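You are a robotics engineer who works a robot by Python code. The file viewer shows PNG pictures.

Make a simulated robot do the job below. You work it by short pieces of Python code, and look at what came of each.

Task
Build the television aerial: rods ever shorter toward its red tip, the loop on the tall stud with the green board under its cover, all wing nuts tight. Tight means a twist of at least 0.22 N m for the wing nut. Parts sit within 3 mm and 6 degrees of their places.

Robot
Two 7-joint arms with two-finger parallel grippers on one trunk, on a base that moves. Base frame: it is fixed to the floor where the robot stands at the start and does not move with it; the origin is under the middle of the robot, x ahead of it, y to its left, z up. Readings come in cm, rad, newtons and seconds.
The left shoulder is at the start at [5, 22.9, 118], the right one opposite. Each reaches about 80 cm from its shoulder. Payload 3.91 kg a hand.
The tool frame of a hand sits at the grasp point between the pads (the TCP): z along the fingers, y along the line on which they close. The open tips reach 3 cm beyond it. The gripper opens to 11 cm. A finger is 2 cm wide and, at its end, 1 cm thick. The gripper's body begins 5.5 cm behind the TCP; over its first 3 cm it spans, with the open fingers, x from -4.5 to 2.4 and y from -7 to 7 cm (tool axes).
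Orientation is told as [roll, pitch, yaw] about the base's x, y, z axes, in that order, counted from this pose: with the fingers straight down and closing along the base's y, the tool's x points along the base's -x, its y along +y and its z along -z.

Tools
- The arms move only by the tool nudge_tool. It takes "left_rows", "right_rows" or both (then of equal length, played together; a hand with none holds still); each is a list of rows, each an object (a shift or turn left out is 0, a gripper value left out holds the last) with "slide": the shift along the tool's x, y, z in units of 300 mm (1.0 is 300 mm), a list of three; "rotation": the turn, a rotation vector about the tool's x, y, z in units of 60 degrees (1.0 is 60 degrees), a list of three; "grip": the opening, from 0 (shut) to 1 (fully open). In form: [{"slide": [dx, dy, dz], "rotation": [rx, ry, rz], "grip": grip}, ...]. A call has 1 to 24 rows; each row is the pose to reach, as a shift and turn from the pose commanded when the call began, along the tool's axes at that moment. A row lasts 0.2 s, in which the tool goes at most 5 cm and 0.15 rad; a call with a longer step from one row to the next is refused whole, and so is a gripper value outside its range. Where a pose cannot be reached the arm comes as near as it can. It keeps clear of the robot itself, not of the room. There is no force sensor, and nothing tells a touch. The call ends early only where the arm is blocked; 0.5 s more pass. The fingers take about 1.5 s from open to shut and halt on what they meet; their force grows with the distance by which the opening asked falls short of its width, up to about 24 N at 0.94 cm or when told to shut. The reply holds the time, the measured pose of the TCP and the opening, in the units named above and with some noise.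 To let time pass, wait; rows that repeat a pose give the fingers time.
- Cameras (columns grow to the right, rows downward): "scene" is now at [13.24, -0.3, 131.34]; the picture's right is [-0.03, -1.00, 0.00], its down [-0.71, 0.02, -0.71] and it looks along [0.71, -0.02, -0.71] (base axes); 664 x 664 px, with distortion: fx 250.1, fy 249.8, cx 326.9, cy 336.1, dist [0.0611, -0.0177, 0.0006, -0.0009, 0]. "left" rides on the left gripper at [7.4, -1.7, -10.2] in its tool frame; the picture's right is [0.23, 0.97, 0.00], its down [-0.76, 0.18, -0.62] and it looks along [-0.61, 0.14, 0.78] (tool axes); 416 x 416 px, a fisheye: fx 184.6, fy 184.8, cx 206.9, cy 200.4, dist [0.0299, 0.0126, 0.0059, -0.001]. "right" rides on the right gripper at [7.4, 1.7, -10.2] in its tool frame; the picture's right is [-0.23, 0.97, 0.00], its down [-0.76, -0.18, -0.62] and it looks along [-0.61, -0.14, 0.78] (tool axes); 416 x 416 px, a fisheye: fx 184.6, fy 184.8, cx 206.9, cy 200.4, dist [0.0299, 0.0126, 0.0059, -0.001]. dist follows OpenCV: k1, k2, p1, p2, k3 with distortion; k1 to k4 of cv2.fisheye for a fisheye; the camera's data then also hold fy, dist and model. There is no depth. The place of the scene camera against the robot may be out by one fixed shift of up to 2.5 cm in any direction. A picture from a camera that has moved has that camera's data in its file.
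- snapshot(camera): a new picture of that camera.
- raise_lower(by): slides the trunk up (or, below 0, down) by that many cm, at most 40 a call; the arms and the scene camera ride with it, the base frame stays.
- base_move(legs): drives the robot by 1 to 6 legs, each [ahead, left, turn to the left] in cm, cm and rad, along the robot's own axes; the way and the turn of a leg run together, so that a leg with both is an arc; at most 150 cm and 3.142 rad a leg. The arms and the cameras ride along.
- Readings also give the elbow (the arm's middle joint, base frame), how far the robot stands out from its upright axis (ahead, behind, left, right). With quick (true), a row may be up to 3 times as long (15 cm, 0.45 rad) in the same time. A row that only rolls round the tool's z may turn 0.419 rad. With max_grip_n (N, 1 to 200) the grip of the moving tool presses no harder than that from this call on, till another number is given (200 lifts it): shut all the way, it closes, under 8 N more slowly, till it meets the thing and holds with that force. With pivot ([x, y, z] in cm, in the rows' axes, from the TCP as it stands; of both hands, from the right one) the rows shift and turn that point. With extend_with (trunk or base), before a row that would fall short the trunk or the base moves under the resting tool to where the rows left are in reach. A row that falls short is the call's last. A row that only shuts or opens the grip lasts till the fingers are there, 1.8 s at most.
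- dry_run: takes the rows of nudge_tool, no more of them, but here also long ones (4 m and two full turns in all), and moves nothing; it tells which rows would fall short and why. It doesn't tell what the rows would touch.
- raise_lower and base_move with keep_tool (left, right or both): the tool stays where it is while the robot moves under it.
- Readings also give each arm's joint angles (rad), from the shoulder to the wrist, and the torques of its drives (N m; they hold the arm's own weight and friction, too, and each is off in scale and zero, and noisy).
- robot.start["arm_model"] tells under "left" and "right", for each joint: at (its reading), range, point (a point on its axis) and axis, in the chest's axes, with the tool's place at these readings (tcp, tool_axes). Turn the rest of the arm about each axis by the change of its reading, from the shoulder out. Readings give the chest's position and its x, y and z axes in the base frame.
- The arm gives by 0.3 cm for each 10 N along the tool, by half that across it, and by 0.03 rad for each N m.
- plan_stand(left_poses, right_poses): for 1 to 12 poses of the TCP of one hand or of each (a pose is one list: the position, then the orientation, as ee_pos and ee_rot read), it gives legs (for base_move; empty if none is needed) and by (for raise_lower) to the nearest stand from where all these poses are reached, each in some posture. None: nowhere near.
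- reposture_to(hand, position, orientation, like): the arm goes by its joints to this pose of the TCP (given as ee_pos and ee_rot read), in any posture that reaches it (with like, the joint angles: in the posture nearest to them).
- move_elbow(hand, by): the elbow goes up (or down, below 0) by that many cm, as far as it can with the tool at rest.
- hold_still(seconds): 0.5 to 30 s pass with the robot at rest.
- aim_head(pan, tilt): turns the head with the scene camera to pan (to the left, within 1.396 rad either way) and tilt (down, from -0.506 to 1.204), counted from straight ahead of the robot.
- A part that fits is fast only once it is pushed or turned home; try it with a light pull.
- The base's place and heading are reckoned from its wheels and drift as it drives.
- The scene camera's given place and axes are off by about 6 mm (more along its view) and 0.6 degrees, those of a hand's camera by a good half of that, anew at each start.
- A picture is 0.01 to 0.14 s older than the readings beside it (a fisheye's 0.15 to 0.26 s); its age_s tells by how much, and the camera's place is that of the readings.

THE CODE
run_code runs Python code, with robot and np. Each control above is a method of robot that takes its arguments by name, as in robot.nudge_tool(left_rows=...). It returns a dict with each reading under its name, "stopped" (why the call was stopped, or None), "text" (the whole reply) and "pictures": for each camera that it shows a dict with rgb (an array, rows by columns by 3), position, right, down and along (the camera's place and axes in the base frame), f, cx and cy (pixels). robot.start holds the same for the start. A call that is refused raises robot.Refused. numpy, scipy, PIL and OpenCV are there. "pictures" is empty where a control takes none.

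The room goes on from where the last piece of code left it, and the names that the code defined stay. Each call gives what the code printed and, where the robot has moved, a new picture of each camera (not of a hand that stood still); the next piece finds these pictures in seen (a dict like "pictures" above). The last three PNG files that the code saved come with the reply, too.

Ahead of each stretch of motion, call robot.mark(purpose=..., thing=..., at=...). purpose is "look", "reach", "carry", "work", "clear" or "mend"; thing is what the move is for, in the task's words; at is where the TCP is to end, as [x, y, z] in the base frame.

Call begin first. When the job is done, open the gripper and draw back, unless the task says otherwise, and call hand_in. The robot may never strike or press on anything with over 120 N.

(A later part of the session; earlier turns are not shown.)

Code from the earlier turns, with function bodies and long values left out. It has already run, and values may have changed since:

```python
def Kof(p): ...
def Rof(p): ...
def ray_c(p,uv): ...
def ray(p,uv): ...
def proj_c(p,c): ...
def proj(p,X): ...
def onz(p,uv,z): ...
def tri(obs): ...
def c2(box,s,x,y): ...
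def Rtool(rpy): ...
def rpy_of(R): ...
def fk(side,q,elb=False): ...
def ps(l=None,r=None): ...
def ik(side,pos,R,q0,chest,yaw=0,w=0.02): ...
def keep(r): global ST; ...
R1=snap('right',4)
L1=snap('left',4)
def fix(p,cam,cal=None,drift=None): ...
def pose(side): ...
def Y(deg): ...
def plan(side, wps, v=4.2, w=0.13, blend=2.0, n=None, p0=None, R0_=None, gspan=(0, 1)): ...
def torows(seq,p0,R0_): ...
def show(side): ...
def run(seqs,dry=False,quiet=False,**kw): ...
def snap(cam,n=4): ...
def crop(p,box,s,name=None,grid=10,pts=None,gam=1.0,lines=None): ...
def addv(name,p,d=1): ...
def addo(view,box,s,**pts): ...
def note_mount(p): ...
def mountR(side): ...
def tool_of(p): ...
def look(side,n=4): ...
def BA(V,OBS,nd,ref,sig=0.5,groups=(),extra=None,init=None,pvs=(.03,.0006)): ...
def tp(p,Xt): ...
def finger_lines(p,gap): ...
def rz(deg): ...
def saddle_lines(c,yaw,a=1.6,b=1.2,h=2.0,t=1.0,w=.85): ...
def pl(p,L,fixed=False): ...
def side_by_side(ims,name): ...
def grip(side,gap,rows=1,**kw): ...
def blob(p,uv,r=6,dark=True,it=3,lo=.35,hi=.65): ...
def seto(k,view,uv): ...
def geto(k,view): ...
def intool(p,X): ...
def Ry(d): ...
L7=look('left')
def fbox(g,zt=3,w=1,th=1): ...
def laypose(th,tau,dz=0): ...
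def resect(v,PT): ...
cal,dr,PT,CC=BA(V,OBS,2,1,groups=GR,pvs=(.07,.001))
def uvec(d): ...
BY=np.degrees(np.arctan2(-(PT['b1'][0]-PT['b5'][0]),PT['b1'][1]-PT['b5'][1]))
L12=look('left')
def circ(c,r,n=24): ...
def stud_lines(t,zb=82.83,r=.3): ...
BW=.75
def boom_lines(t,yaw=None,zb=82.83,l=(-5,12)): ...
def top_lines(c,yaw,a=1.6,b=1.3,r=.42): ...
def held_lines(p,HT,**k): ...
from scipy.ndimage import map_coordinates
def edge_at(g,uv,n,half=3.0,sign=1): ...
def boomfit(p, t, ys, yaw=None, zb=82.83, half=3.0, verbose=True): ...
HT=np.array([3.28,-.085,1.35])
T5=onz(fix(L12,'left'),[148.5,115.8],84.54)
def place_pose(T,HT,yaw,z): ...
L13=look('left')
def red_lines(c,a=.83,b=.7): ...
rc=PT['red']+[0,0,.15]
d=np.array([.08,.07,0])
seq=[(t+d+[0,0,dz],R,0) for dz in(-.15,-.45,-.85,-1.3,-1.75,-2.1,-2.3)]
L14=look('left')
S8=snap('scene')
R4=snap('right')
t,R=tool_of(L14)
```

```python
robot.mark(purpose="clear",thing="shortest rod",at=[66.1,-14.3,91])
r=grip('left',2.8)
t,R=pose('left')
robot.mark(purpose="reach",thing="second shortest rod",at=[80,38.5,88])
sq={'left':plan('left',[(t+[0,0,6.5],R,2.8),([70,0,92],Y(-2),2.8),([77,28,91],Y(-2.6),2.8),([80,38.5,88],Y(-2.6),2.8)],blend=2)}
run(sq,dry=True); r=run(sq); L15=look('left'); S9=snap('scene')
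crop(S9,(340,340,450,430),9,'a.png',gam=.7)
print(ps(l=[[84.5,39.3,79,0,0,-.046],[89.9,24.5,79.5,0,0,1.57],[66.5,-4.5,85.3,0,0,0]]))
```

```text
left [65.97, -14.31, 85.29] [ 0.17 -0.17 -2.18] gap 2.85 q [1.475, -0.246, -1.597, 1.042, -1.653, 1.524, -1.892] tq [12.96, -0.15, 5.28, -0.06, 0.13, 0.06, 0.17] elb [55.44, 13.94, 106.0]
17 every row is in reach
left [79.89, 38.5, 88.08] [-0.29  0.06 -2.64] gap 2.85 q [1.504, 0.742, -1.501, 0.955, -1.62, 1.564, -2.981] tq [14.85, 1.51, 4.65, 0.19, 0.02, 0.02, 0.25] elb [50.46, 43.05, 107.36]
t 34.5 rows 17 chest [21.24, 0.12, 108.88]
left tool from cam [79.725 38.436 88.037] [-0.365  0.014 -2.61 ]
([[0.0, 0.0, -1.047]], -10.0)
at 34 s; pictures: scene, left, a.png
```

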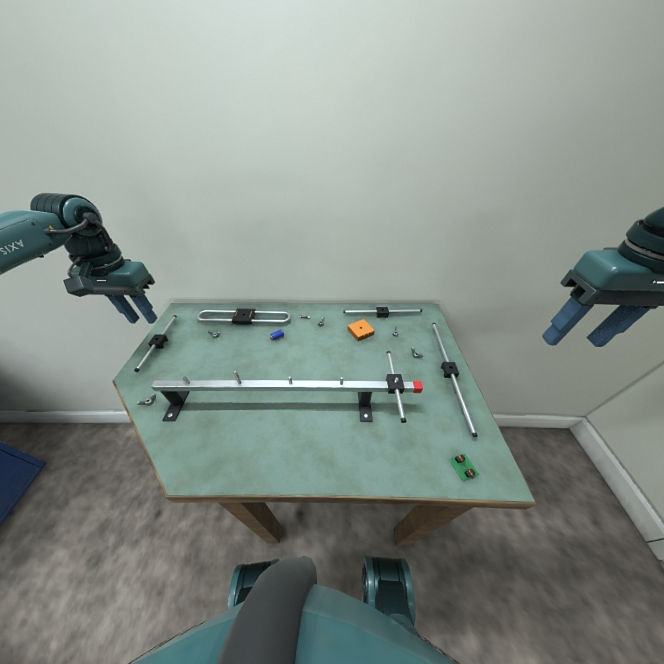

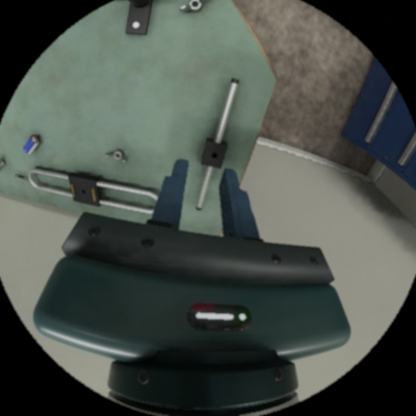

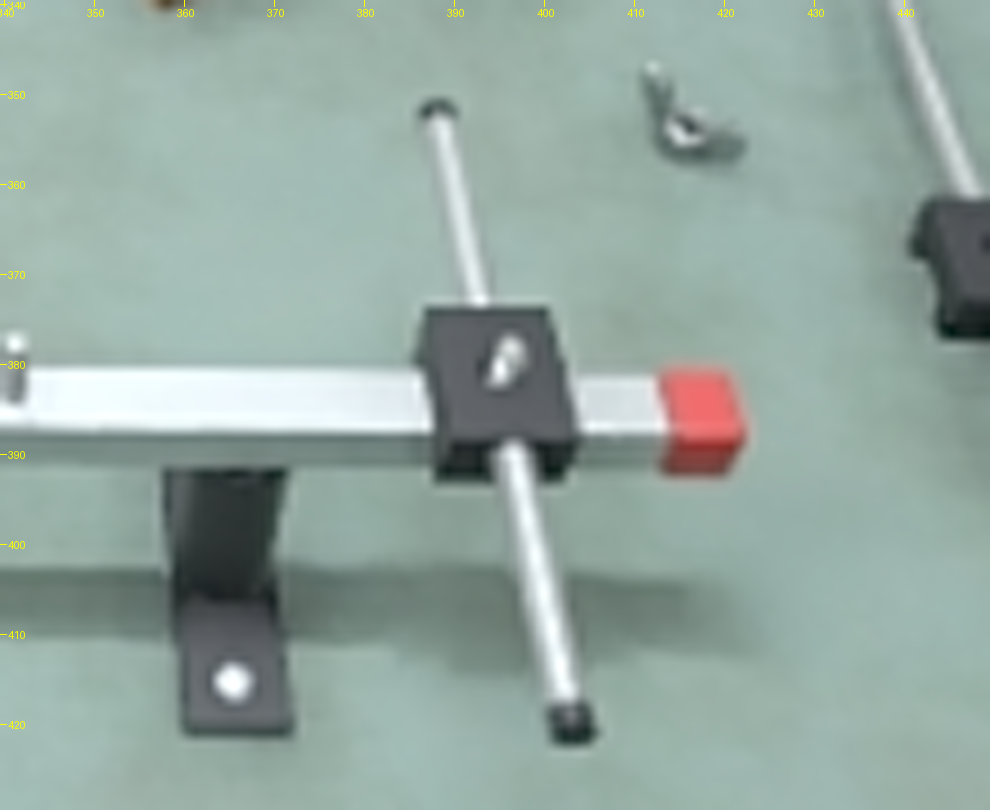

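```python
qn=np.array(ST['left_joint angles'])
for bx,by,h in ((21.25,0,0),(21.25,0,-.3),(21.25,3,-.35),(24,2,-.3),(24,3,-.35),(21.25,5,-.45)):
    ch=np.array([bx,by,108.88]); print(bx,by,h)
    for nm,p_,R_ in (('D',[84.3,39.3,79],Y(-2.6)),('loop',[89.9,24.5,79.3],Y(90)),('loopc',[89.9,20.5,79.3],Y(90)),('s4',[66.5,-4.5,85.3],Y(-2))):
        q,e=ik('left',p_,R_,qn if nm!='loop' else qn+[0,0,0,0,0,0,1.5],ch,h); print('   ',nm,q,round(e,2))
for lean in (15,20):
    run({'left':[([84.3,39.3,79.2],Y(-2.6)@Ry(-lean),2.8)]},dry=True)
crop(L7,(285,30,416,215),6,'a.png',gam=.6)
crop(L15,(10,120,260,225),6,'b.png',gam=.6)
```

```text
21.25 0 0
    D [ 1.421  0.612 -1.683  0.737 -1.571  1.288 -2.982] 2.65
    loop [ 1.403  0.089 -1.596  0.131 -1.559  1.315 -1.527] 2.5
    loopc [ 1.396  0.027 -1.49   0.131 -1.675  1.322 -1.464] 2.52
    s4 [ 1.431  0.101 -1.536  1.418 -1.711  1.57  -1.861] 0.0
21.25 0 -0.3
    D [ 1.313  1.128 -1.549  1.012 -1.571  1.324 -2.982] 0.66
    loop [ 1.351  0.733 -1.507  0.75  -1.621  1.394 -1.255] 0.0
    loopc [ 1.348  0.672 -1.491  0.766 -1.649  1.405 -1.177] 0.0
    s4 [ 1.409  0.522 -1.512  1.751 -1.713  1.574 -1.652] 0.0
21.25 3 -0.35
    D [ 1.299  1.186 -1.545  1.091 -1.557  1.324 -2.935] 0.0
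    loop [ 1.345  0.796 -1.512  0.86  -1.624  1.39  -1.156] 0.0
    loopc [ 1.341  0.724 -1.49   0.858 -1.654  1.404 -1.087] 0.0
    s4 [ 1.409  0.497 -1.51   1.72  -1.714  1.575 -1.609] 0.0
24 2 -0.3
    D [ 1.305  1.203 -1.556  1.192 -1.573  1.319 -2.899] 0.0
    loop [ 1.343  0.824 -1.521  1.003 -1.638  1.388 -1.09 ] 0.0
    loopc [ 1.331  0.752 -1.488  1.003 -1.675  1.409 -1.018] 0.0
    s4 [ 1.4    0.463 -1.512  1.791 -1.724  1.587 -1.554] 0.0
24 3 -0.35
    D [ 1.304  1.282 -1.576  1.258 -1.563  1.299 -2.862] 0.0
    loop [ 1.335  0.903 -1.524  1.077 -1.634  1.38  -1.044] 0.0
    loopc [ 1.323  0.828 -1.49   1.076 -1.67   1.402 -0.972] 0.0
    s4 [ 1.397  0.499 -1.509  1.812 -1.724  1.586 -1.519] 0.0
21.25 5 -0.45
    D [ 1.298  1.345 -1.59   1.223 -1.53   1.283 -2.864] 0.0
    loop [ 1.328  0.96  -1.52   1.018 -1.611  1.372 -1.062] 0.0
    loopc [ 1.324  0.885 -1.496  1.013 -1.642  1.39  -0.992] 0.0
    s4 [ 1.404  0.578 -1.505  1.766 -1.713  1.573 -1.543] 0.0
1 left hand would fall short: row 1 (row 1: joint 7 at its end (1 is at the shoulder); short by 0.5 cm and 0.017 rad; another posture of the arm reaches the last pose; with extend_with the robot looks for a place from which the rows are in reach)
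1 every row is in reach
at 34 s; pictures: scene, a.png, b.png
```

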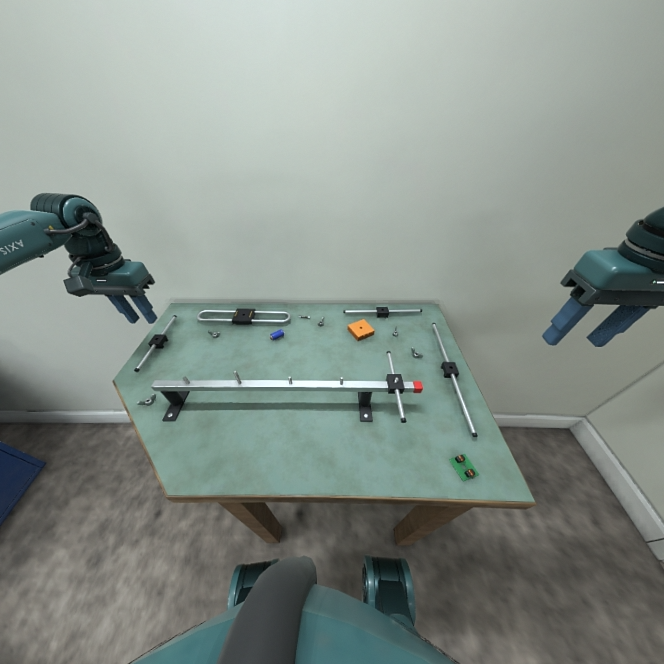

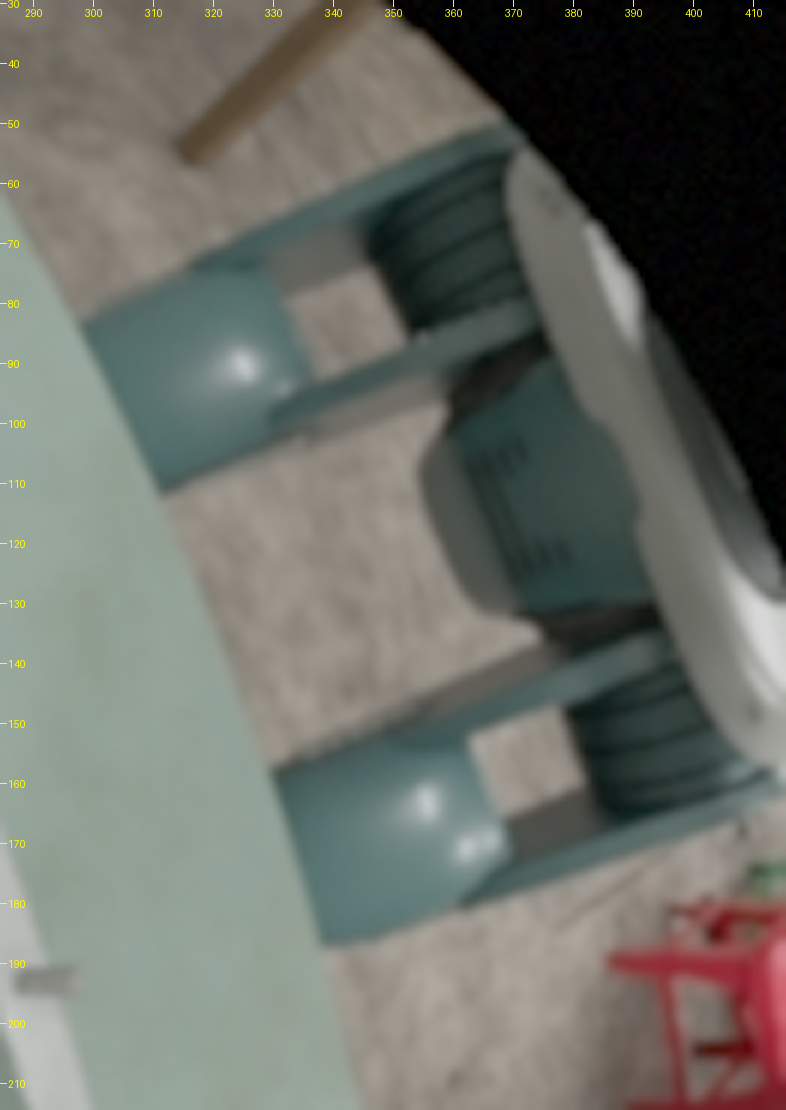

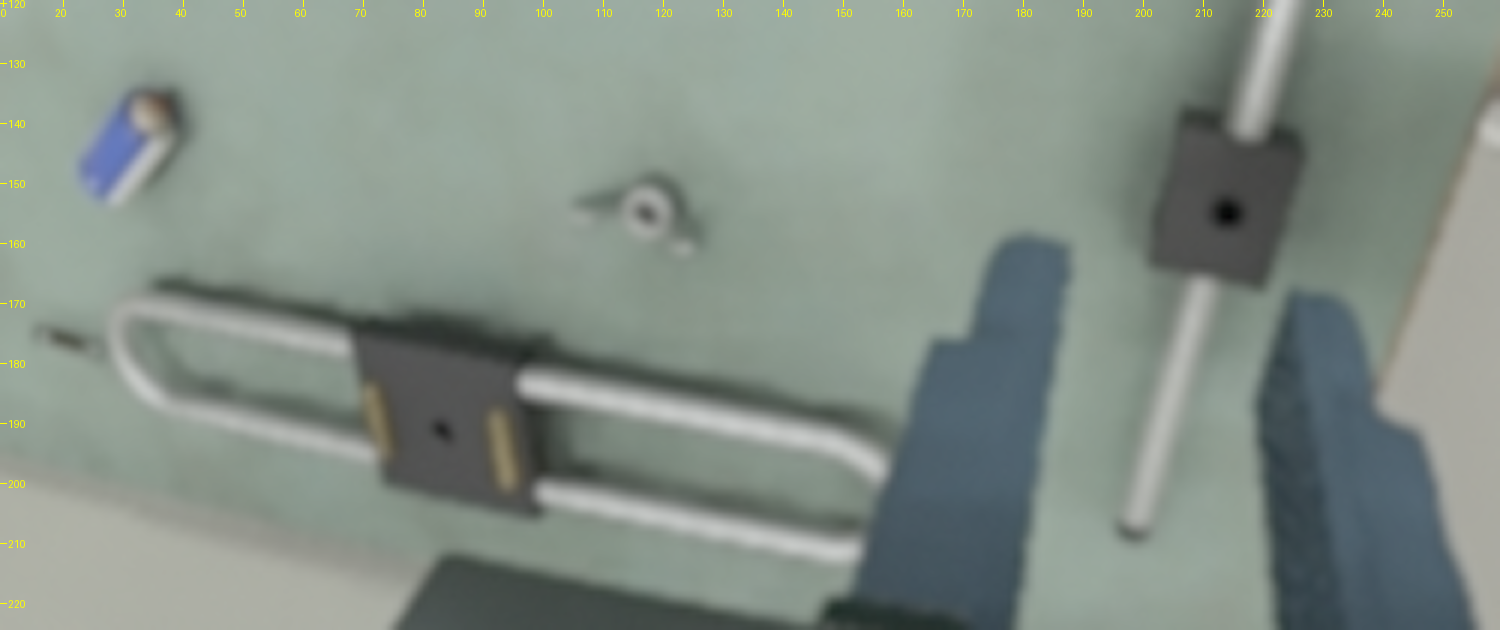

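```python
crop(S9,(210,490,480,620),5,'a.png',gam=.6)
crop(R1,(155,0,300,75),8,'b.png',gam=.6)
crop(L1,(95,0,240,75),8,'c.png',gam=.6)
q0=CC['S0']
for uv in((276,485),(287,484.5),(380,486),(393,486)): print(onz(q0,uv,0))
```

```text
[50.46  21.314  0.   ]
[50.462 16.29   0.   ]
[ 48.616 -26.353   0.   ]
[ 48.5   -32.284   0.   ]
at 34 s; pictures: a.png, b.png, c.png
```

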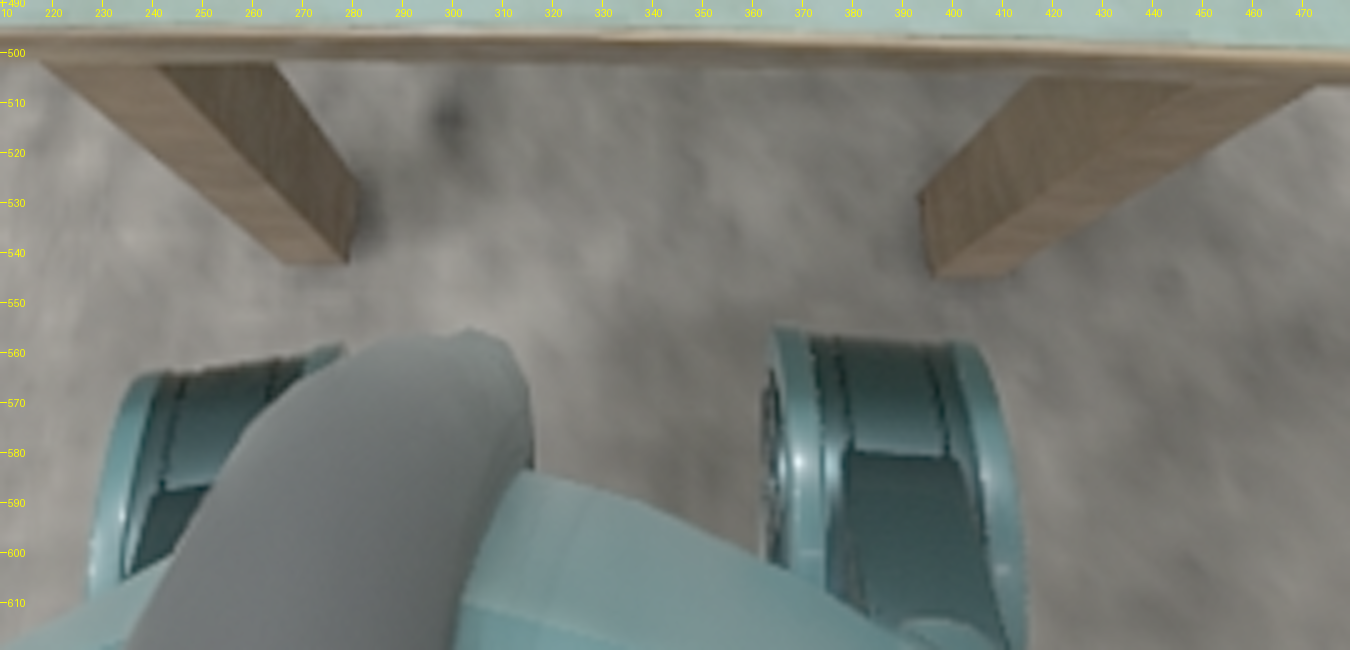

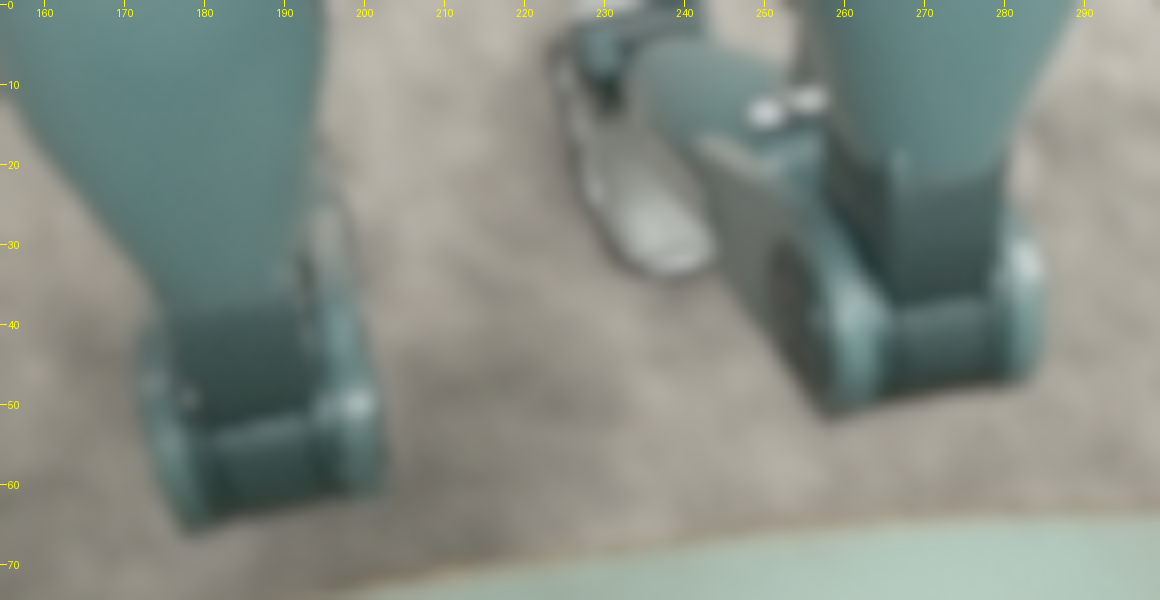

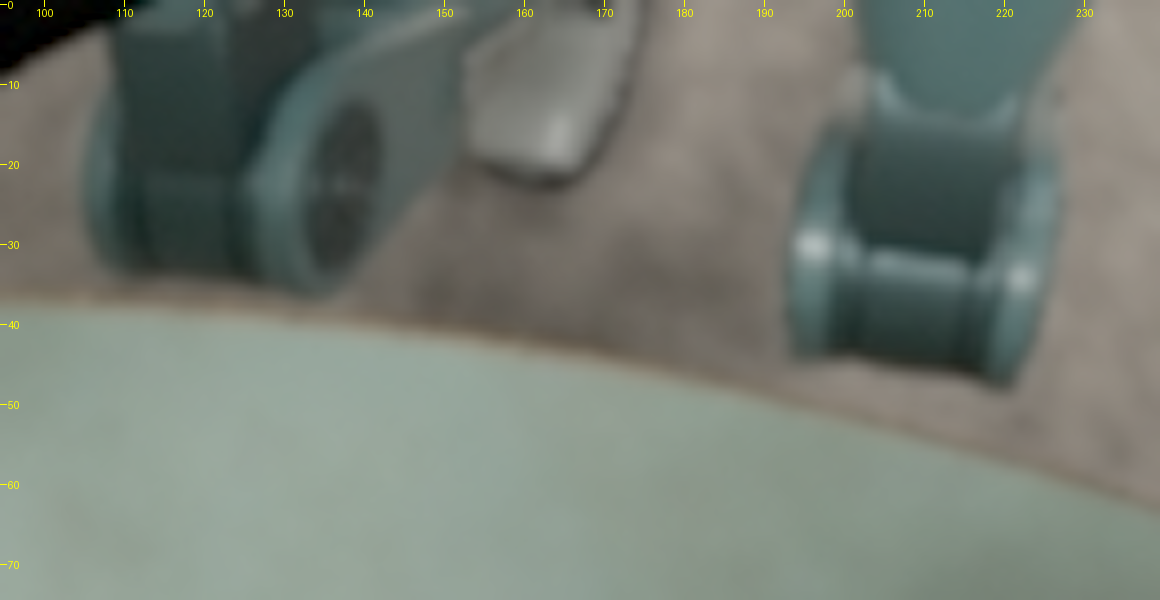

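```python
q9=fix(S9,'scene')
KN={}
for nm,a,b,c in (('Lout',(135,376),(1030,381),(1015,392)),('Lin',(345,344),(825,420),(793,358)),('Rin',(777,326),(382,492),(322,295)),('Rout',(975,344),(183,536),(112,268))):
    KN[nm],res=tri([(q9,c2((210,490),5,*a)),(CC['R1'],c2((155,0),8,*b)),(CC['L1'],c2((95,0),8,*c))]); print(nm,KN[nm],res)
for a in((283,265),(348,265),(358,180),(930,279),(1010,277)): print(onz(q9,c2((210,490),5,*a),0))
```

```text
Lout [41.65  19.199 44.004] [[0.1, 0.4], [0.1, 0.6], [0.2, -0.4]]
Lin [42.375 10.088 42.137] [[0.1, 1.3], [0.4, 0.3], [-0.3, 0.2]]
Rin [ 42.342 -10.17   42.023] [[-0.2, 2.2], [0.4, 0.7], [-0.6, 0.2]]
Rout [ 41.779 -19.152  43.467] [[-0.0, 0.5], [0.1, -0.1], [-0.2, 0.3]]
[50.268 21.316  0.   ]
[50.108 16.492  0.   ]
[55.036 16.326  0.   ]
[ 48.377 -26.578   0.   ]
[ 48.418 -32.492   0.   ]
at 34 s; pictures: none, as the robot has not moved
```

```python
r=keep(robot.base_move(legs=[[0.55,3.55,-0.4]],keep_tool='left')); print(r['text'])
L16=look('left'); S10=snap('scene')
for p,n in((L16,'a.png'),):
    crop(p,(10,0,290,225),4.5,n,gam=.7,pts=proj(fix(p,'left'),np.array([PT[k] for k in('screwL2','footL2','footL3','n1','n2','D0','D1','looph')])))
```

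```text
time_s: 38.4
left_ee_pos: [79.76, 38.17, 87.99]
left_ee_rot: [-0.006, 0.0, -0.047]
left_finger_gap: 2.85
left_joint angles: [1.414, 1.485, -1.459, 1.527, -1.578, 1.524, -2.752]
left_joint torques: [6.57, 1.85, 6.14, -0.43, 0.14, 0.07, 0.19]
left_elbow: [51.81, 48.99, 108.74]
right_ee_pos: [45.26, -47.47, 97.75]
right_ee_rot: [0.003, 0.002, -0.469]
right_finger_gap: 5.18
right_joint angles: [1.665, 1.304, -1.426, 1.862, -1.475, 1.789, -2.496]
right_joint torques: [9.5, -1.0, 5.41, -0.37, 0.03, 0.01, -0.05]
right_elbow: [15.7, -50.64, 110.02]
trunk travel left (down, up): [-30.9, 19.4]
robot x, y, heading: [22.41, 3.61, -0.388]
stands out: [45.4, 29.5, 60.4, 58.5]
chest position: [22.25, 3.43, 108.85]
chest axes: [[0.9236, -0.3835, 0.0], [0.3835, 0.9236, -0.0001], [0.0, 0.0001, 1.0]]
head pan, tilt: [-0.03, 0.787]
left tool from cam [79.713 38.196 87.993] [-0.253 -0.082 -2.603]
at 38 s; pictures: scene, right, a.png
```

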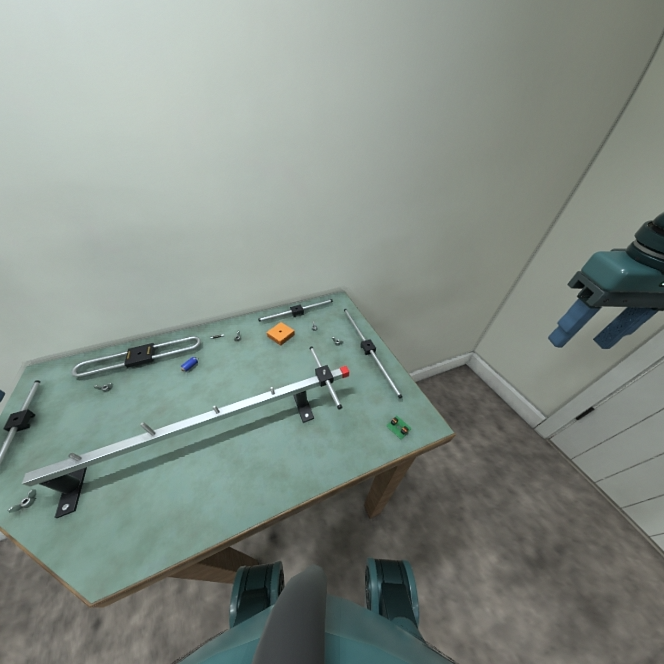

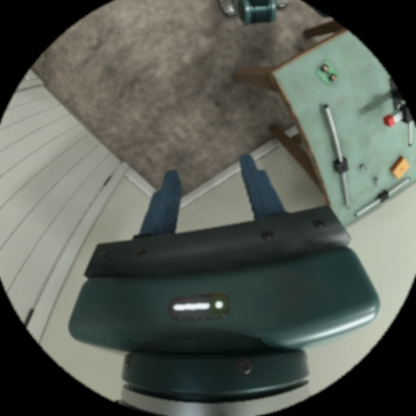

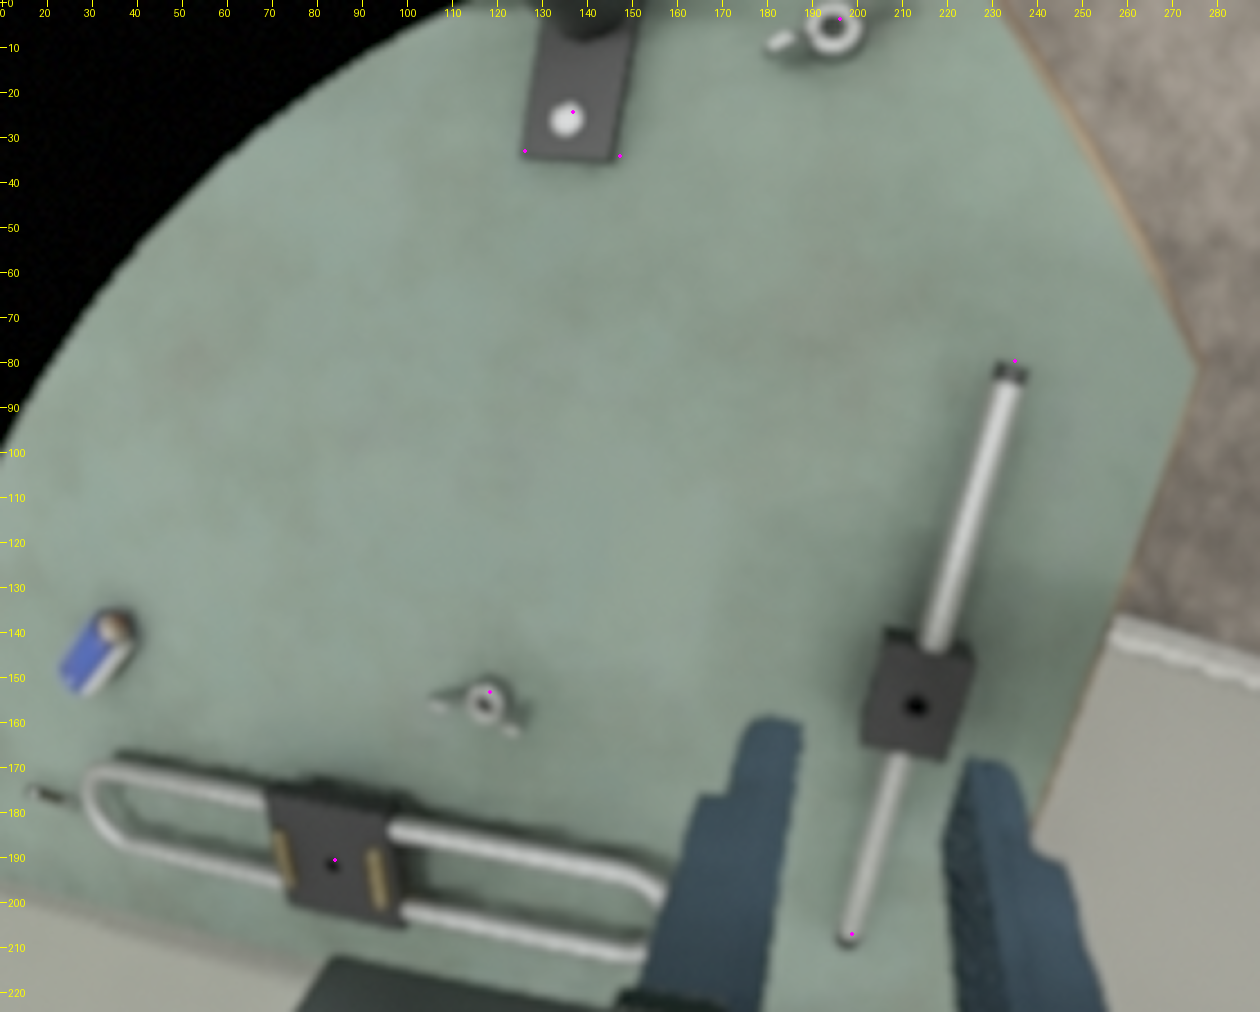

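```python
q=fix(L16,'left')
Dh=onz(q,blob(L16,c2((10,0),4.5,916,706),5),77.65); D0=onz(q,c2((10,0),4.5,1010,373),77.14); D1=onz(q,c2((10,0),4.5,848,938),77.14)
yD=np.degrees(np.arctan2(*(D1-D0)[[1,0]])); print(Dh,D0,D1,(D0+D1)/2,yD,np.linalg.norm(D1-D0))
g=Dh+3.3*uvec(yD); g[2]=79.05
sq={'left':plan('left',[(g+[0,0,3],Y(yD),2.8),(g,Y(yD),2.8)],v=3,blend=1)}
run(sq,dry=True)
robot.mark(purpose="reach",thing="second shortest rod",at=g.tolist())
r=run(sq); L17=look('left')
crop(L17,(150,10,290,225),5,'a.png',gam=.6,lines=pl(L17,held_lines(L17,HT)))
```

```text
[81.369 39.419 77.65 ] [72.375 39.854 77.14 ] [90.376 38.943 77.14 ] [81.375 39.398 77.14 ] -2.8983029494159993 18.023399112559815
6 every row is in reach
left [84.59, 39.2, 78.98] [-0.06  0.   -3.09] gap 2.84 q [1.255, 1.285, -1.511, 1.183, -1.56, 1.312, -2.908] tq [7.73, 3.34, 5.33, -0.64, 0.11, -0.41, 0.23] elb [56.19, 45.7, 105.79]
t 40.5 rows 6 chest [22.23, 3.42, 108.85]
left tool from cam [84.701 39.164 79.018] [ 0.028  0.025 -3.242]
at 41 s; pictures: scene, left, a.png
```

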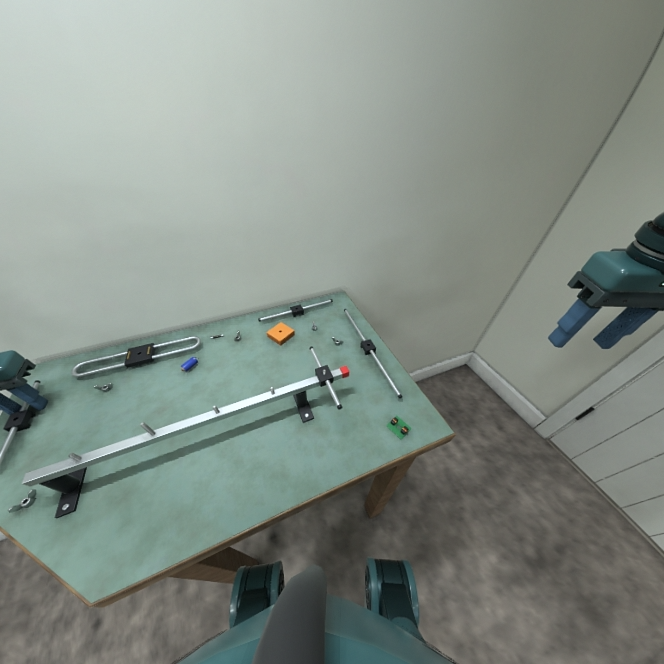

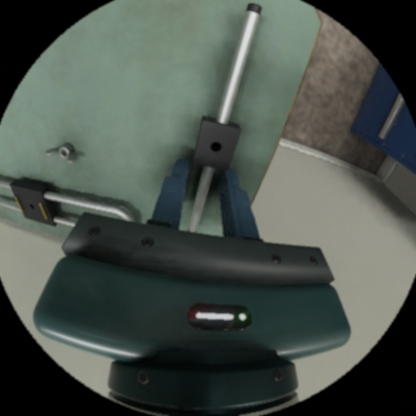

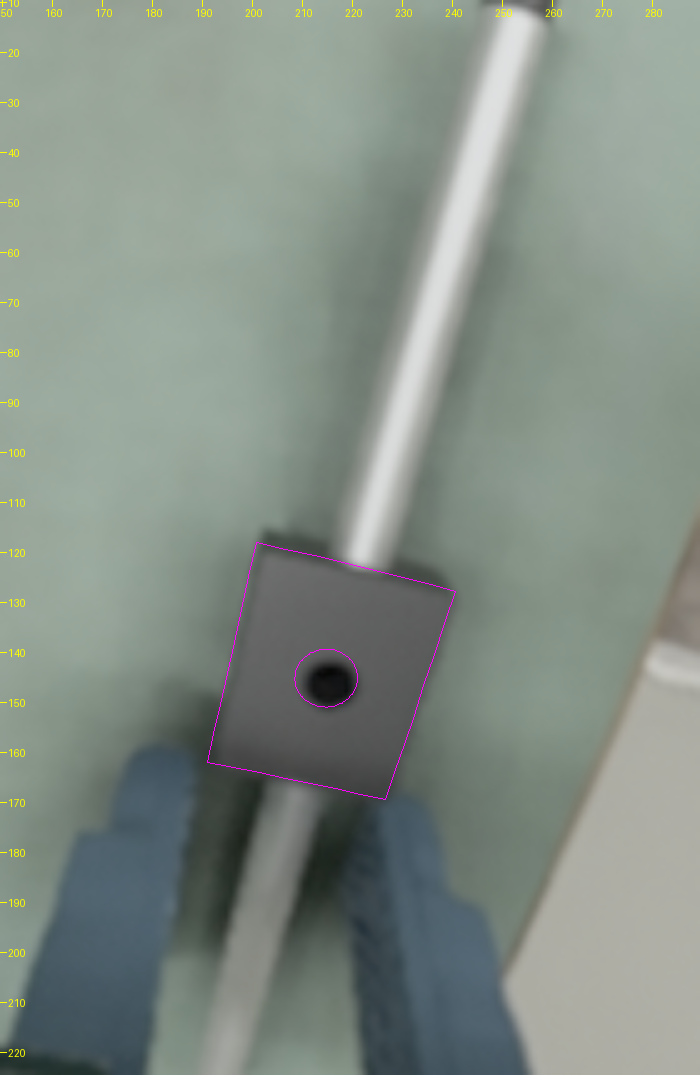

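```python
r=grip('left',0); L18=look('left')
t,R=pose('left')
robot.mark(purpose="carry",thing="second shortest rod",at=[66.6,-4.5,85.3])
sq={'left':plan('left',[(t+[-.5,0,8],R,0),([79,26,91],Y(BY),0),([66.9,.6,89.3],Y(BY),0)],v=3.8,blend=2.5)}
r=run(sq); L19=look('left')
side_by_side([crop(L18,(185,108,248,175),11,gam=.5,grid=5,lines=pl(L18,held_lines(L18,HT))),crop(L19,(185,108,248,175),11,gam=.5,grid=5,lines=pl(L19,held_lines(L19,HT)))],'a.png')
crop(L19,(80,70,350,190),5,'b.png',gam=.8,lines=pl(L19,sum([stud_lines(PT[k]) for k in('t2','t3','t4')],[])+boom_lines(PT['t4'],l=(-6,20))))
o=boomfit(L19,PT['t4'],[-3,-2,-1,1,2,8,11,13,15],half=4)
```

```text
left [84.62, 39.15, 78.98] [-0.06  0.   -3.09] gap 0.64 q [1.255, 1.285, -1.511, 1.183, -1.56, 1.311, -2.908] tq [7.45, 4.09, 4.55, -0.71, 0.0, 0.15, 0.21] elb [56.39, 46.04, 105.44]
left tool from cam [84.737 39.114 79.02 ] [-0.021 -0.006 -3.252]
left [67.05, 0.65, 89.47] [ 0.17  0.06 -1.55] gap 0.64 q [1.477, 0.717, -1.466, 1.92, -1.623, 1.637, -1.578] tq [11.04, 0.43, 6.14, 0.25, 0.15, -0.05, 0.22] elb [65.72, 30.65, 106.3]
t 45.0 rows 16 chest [22.37, 3.39, 108.64]
left tool from cam [67.108  0.641 89.317] [ 0.128 -0.021 -1.554]
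[[-3.    -2.    -1.     1.     2.     8.    11.    13.    15.   ]
 [ 0.178  0.181  0.181  0.186  0.186  0.107  0.172  0.12   0.181]
 [ 0.108  0.151  0.127  0.131 -0.248 -0.214  0.163  0.209    nan]
 [ 0.143  0.166  0.154  0.159 -0.031 -0.054  0.168  0.164    nan]]
at 45 s; pictures: scene, left, a.png, b.png
```

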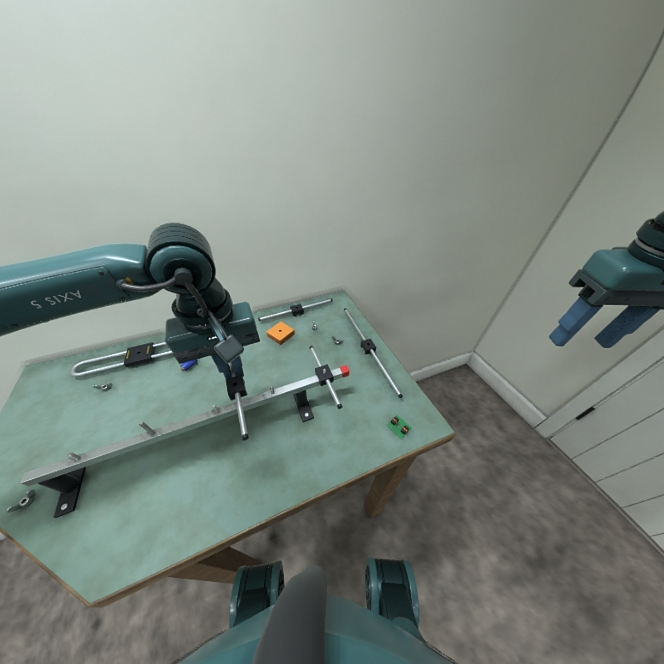

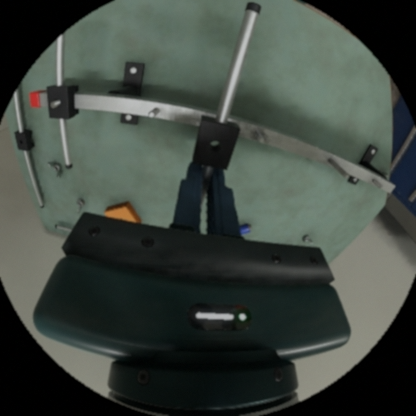

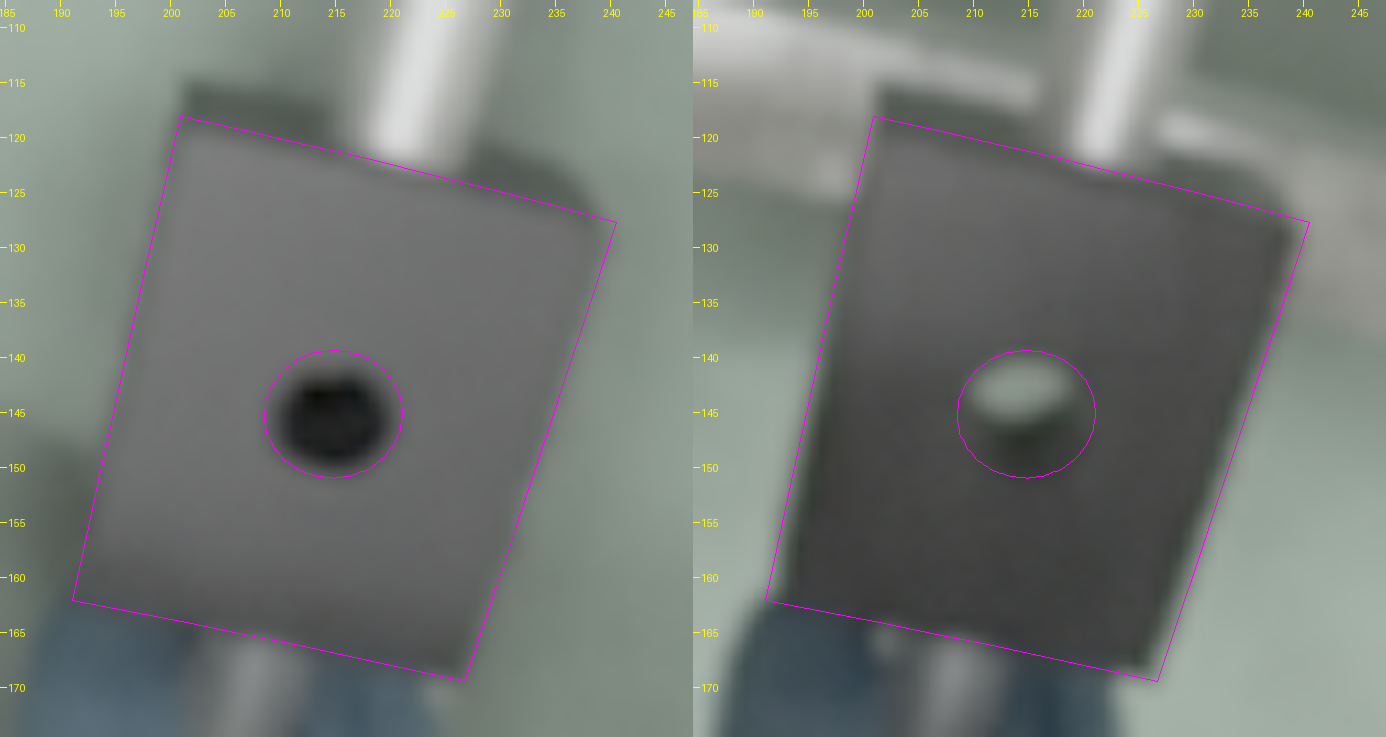

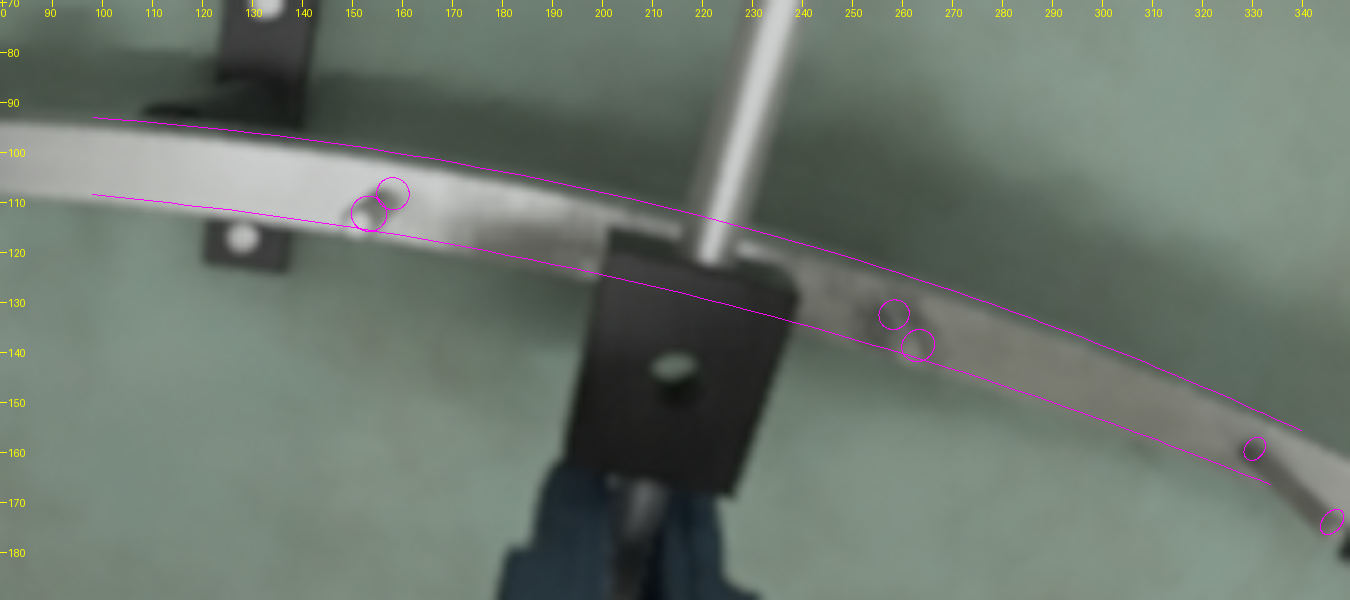

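```python
def screws(p,names=('screwR','screwR2'),r=6):
    q=fix(p,p['cam']); o=[]
    for k in names:
        b=blob(p,proj(q,PT[k]),r,False); d=onz(q,b,76.35)-PT[k]; o.append(d); print(k,b,d[:2])
    return o
if 'screwR2' not in PT:
    PT['screwR2']=PT['screwR']+(PT['screwL2']-PT['screwL'])
screws(L19)
side_by_side([crop(L19,(138,93,173,128),18,gam=1,grid=5),crop(L19,(138,93,173,128),18,gam=1,grid=5,lines=pl(L19,stud_lines(PT['t4']+[.17,-.17,0])))],'a.png')
side_by_side([crop(L19,(243,118,278,153),18,gam=.8,grid=5),crop(L19,(243,118,278,153),18,gam=.8,grid=5,lines=pl(L19,stud_lines(PT['t3']+[.17,-.17,0])))],'b.png')
```

```text
screwR [132.865  70.033] [ 0.124 -0.203]
screwR2 [129.531 109.961] [-0.864 -0.066]
at 45 s; pictures: a.png, b.png
```

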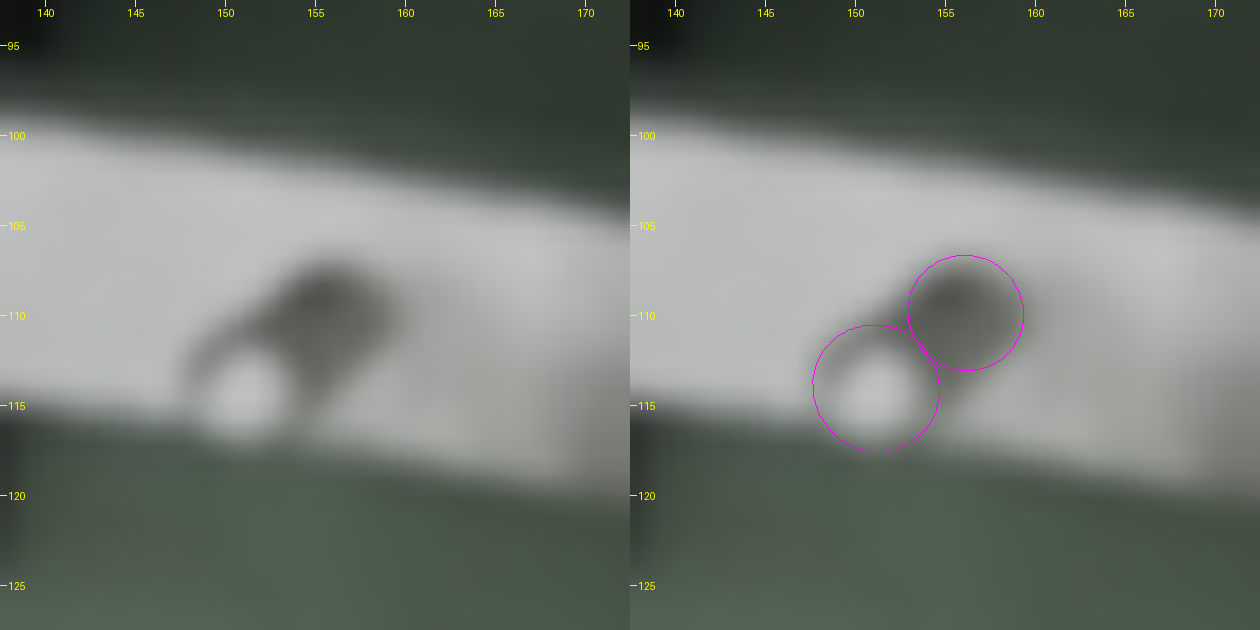

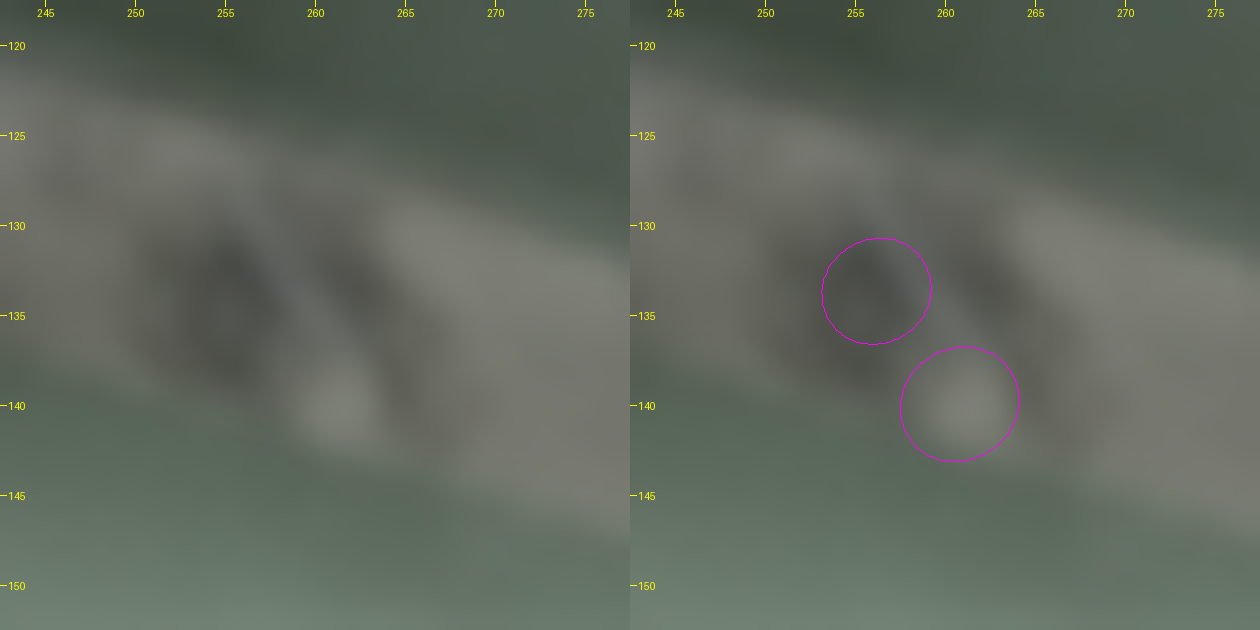

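```python
T4=PT['t4']+[.19,-.16,0]; HT=np.array([3.26,-.085,1.35])
r=run({'left':plan('left',[place_pose(T4,HT,BY,87.5)],v=2)}); L20=look('left')
o=boomfit(L20,PT['t4'],[-6,-5,-4,-3,3,4,5,6,7],half=4); sc=screws(L20,('screwR',))
t,R=tool_of(L20); print('hole - nominal stud',t+R@HT-PT['t4'])
crop(L20,(90,70,350,190),5,'b.png',gam=.8,lines=pl(L20,sum([stud_lines(PT[k]+[.19,-.16,0]) for k in('t5','t3','t4')],[])+held_lines(L20,HT)))
```

```text
left [66.56, -4.62, 87.62] [-0.29  0.29 -2.06] gap 0.64 q [1.452, 0.548, -1.487, 1.794, -1.662, 1.609, -1.545] tq [12.0, 0.29, 6.28, 0.2, 0.16, -0.06, 0.16] elb [66.38, 25.26, 105.6]
t 46.5 rows 5 chest [22.37, 3.4, 108.64]
left tool from cam [66.491 -4.582 87.765] [-0.177  0.156 -2.174]
[[-6.    -5.    -4.    -3.     3.     4.     5.     6.     7.   ]
 [ 0.033  0.026  0.027  0.032  0.064  0.038  0.036  0.04   0.044]
 [-0.033 -0.005    nan  0.026 -0.003  0.017  0.031  0.019  0.022]
 [ 0.     0.011    nan  0.029  0.031  0.027  0.034  0.03   0.033]]
screwR [173.296  79.254] [-0.045 -0.146]
hole - nominal stud [ 0.076 -0.112  1.879]
at 46 s; pictures: scene, left, b.png
```

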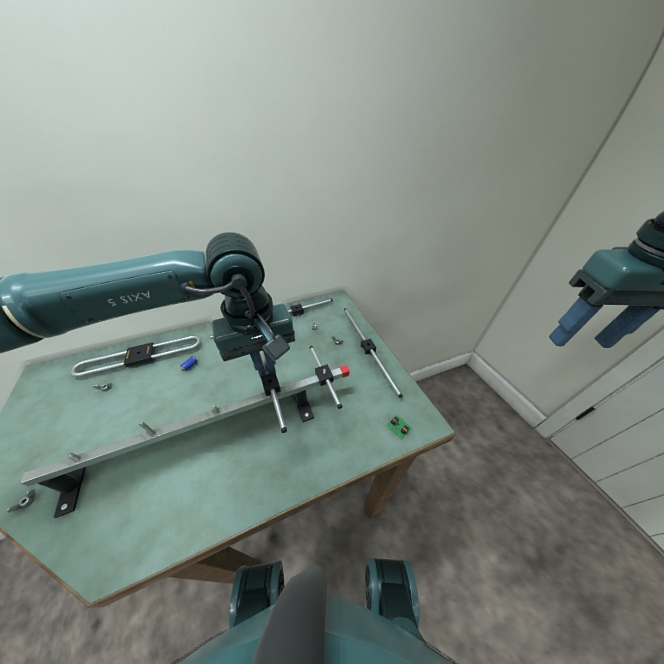

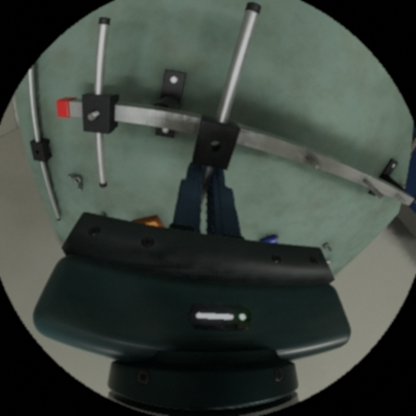

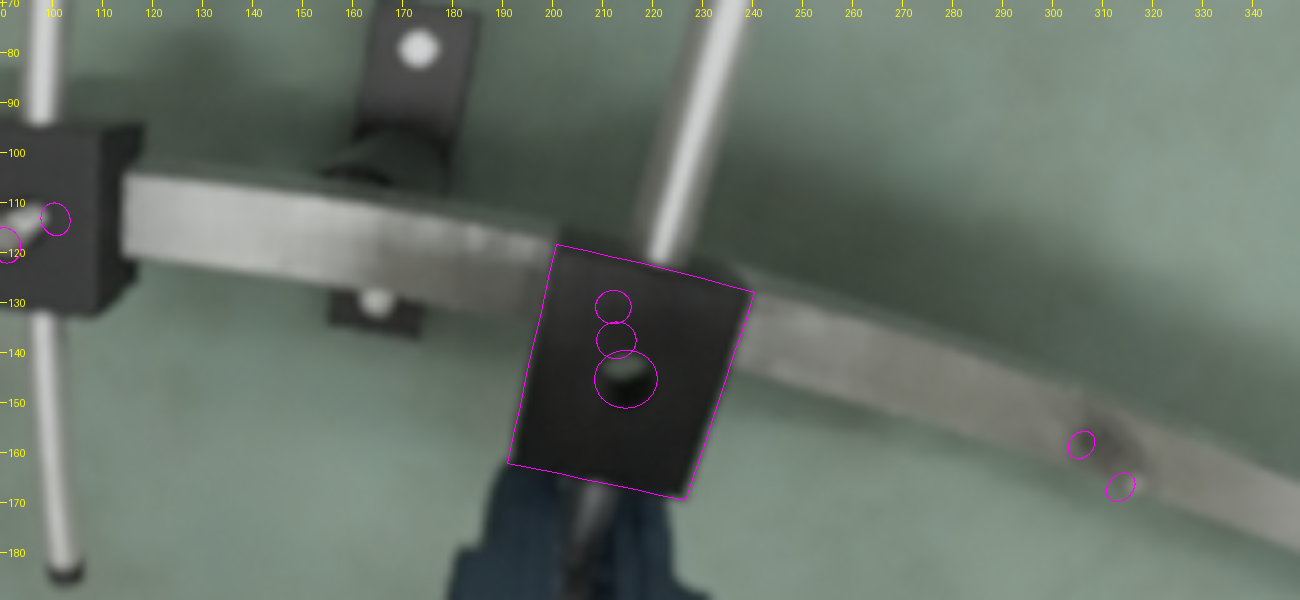

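```python
t,R=pose('left'); d=np.array([-.02,0,0])
r=run({'left':[(t+d+[0,0,dz],R,0) for dz in(-.2,-.55,-1,-1.45,-1.85,-2.15,-2.3)]}); L21=look('left')
crop(L21,(150,60,300,190),7,'a.png',gam=.6,lines=pl(L21,held_lines(L21,HT)))
crop(S10,(60,325,215,405),8,'b.png',gam=.6)
crop(L17,(0,130,150,235),8,'c.png',gam=.6)
```

```text
left [66.56, -4.78, 85.34] [-0.4   0.52 -2.18] gap 0.64 q [1.412, 0.548, -1.511, 1.782, -1.702, 1.569, -1.555] tq [11.94, 0.84, 5.66, -0.64, -0.59, 0.04, 0.21] elb [66.45, 25.43, 104.69]
t 48.1 rows 7 chest [22.33, 3.39, 108.64]
left tool from cam [66.38  -4.655 85.236] [-0.273  0.51  -2.314]
at 48 s; pictures: scene, left, a.png, b.png, c.png
```

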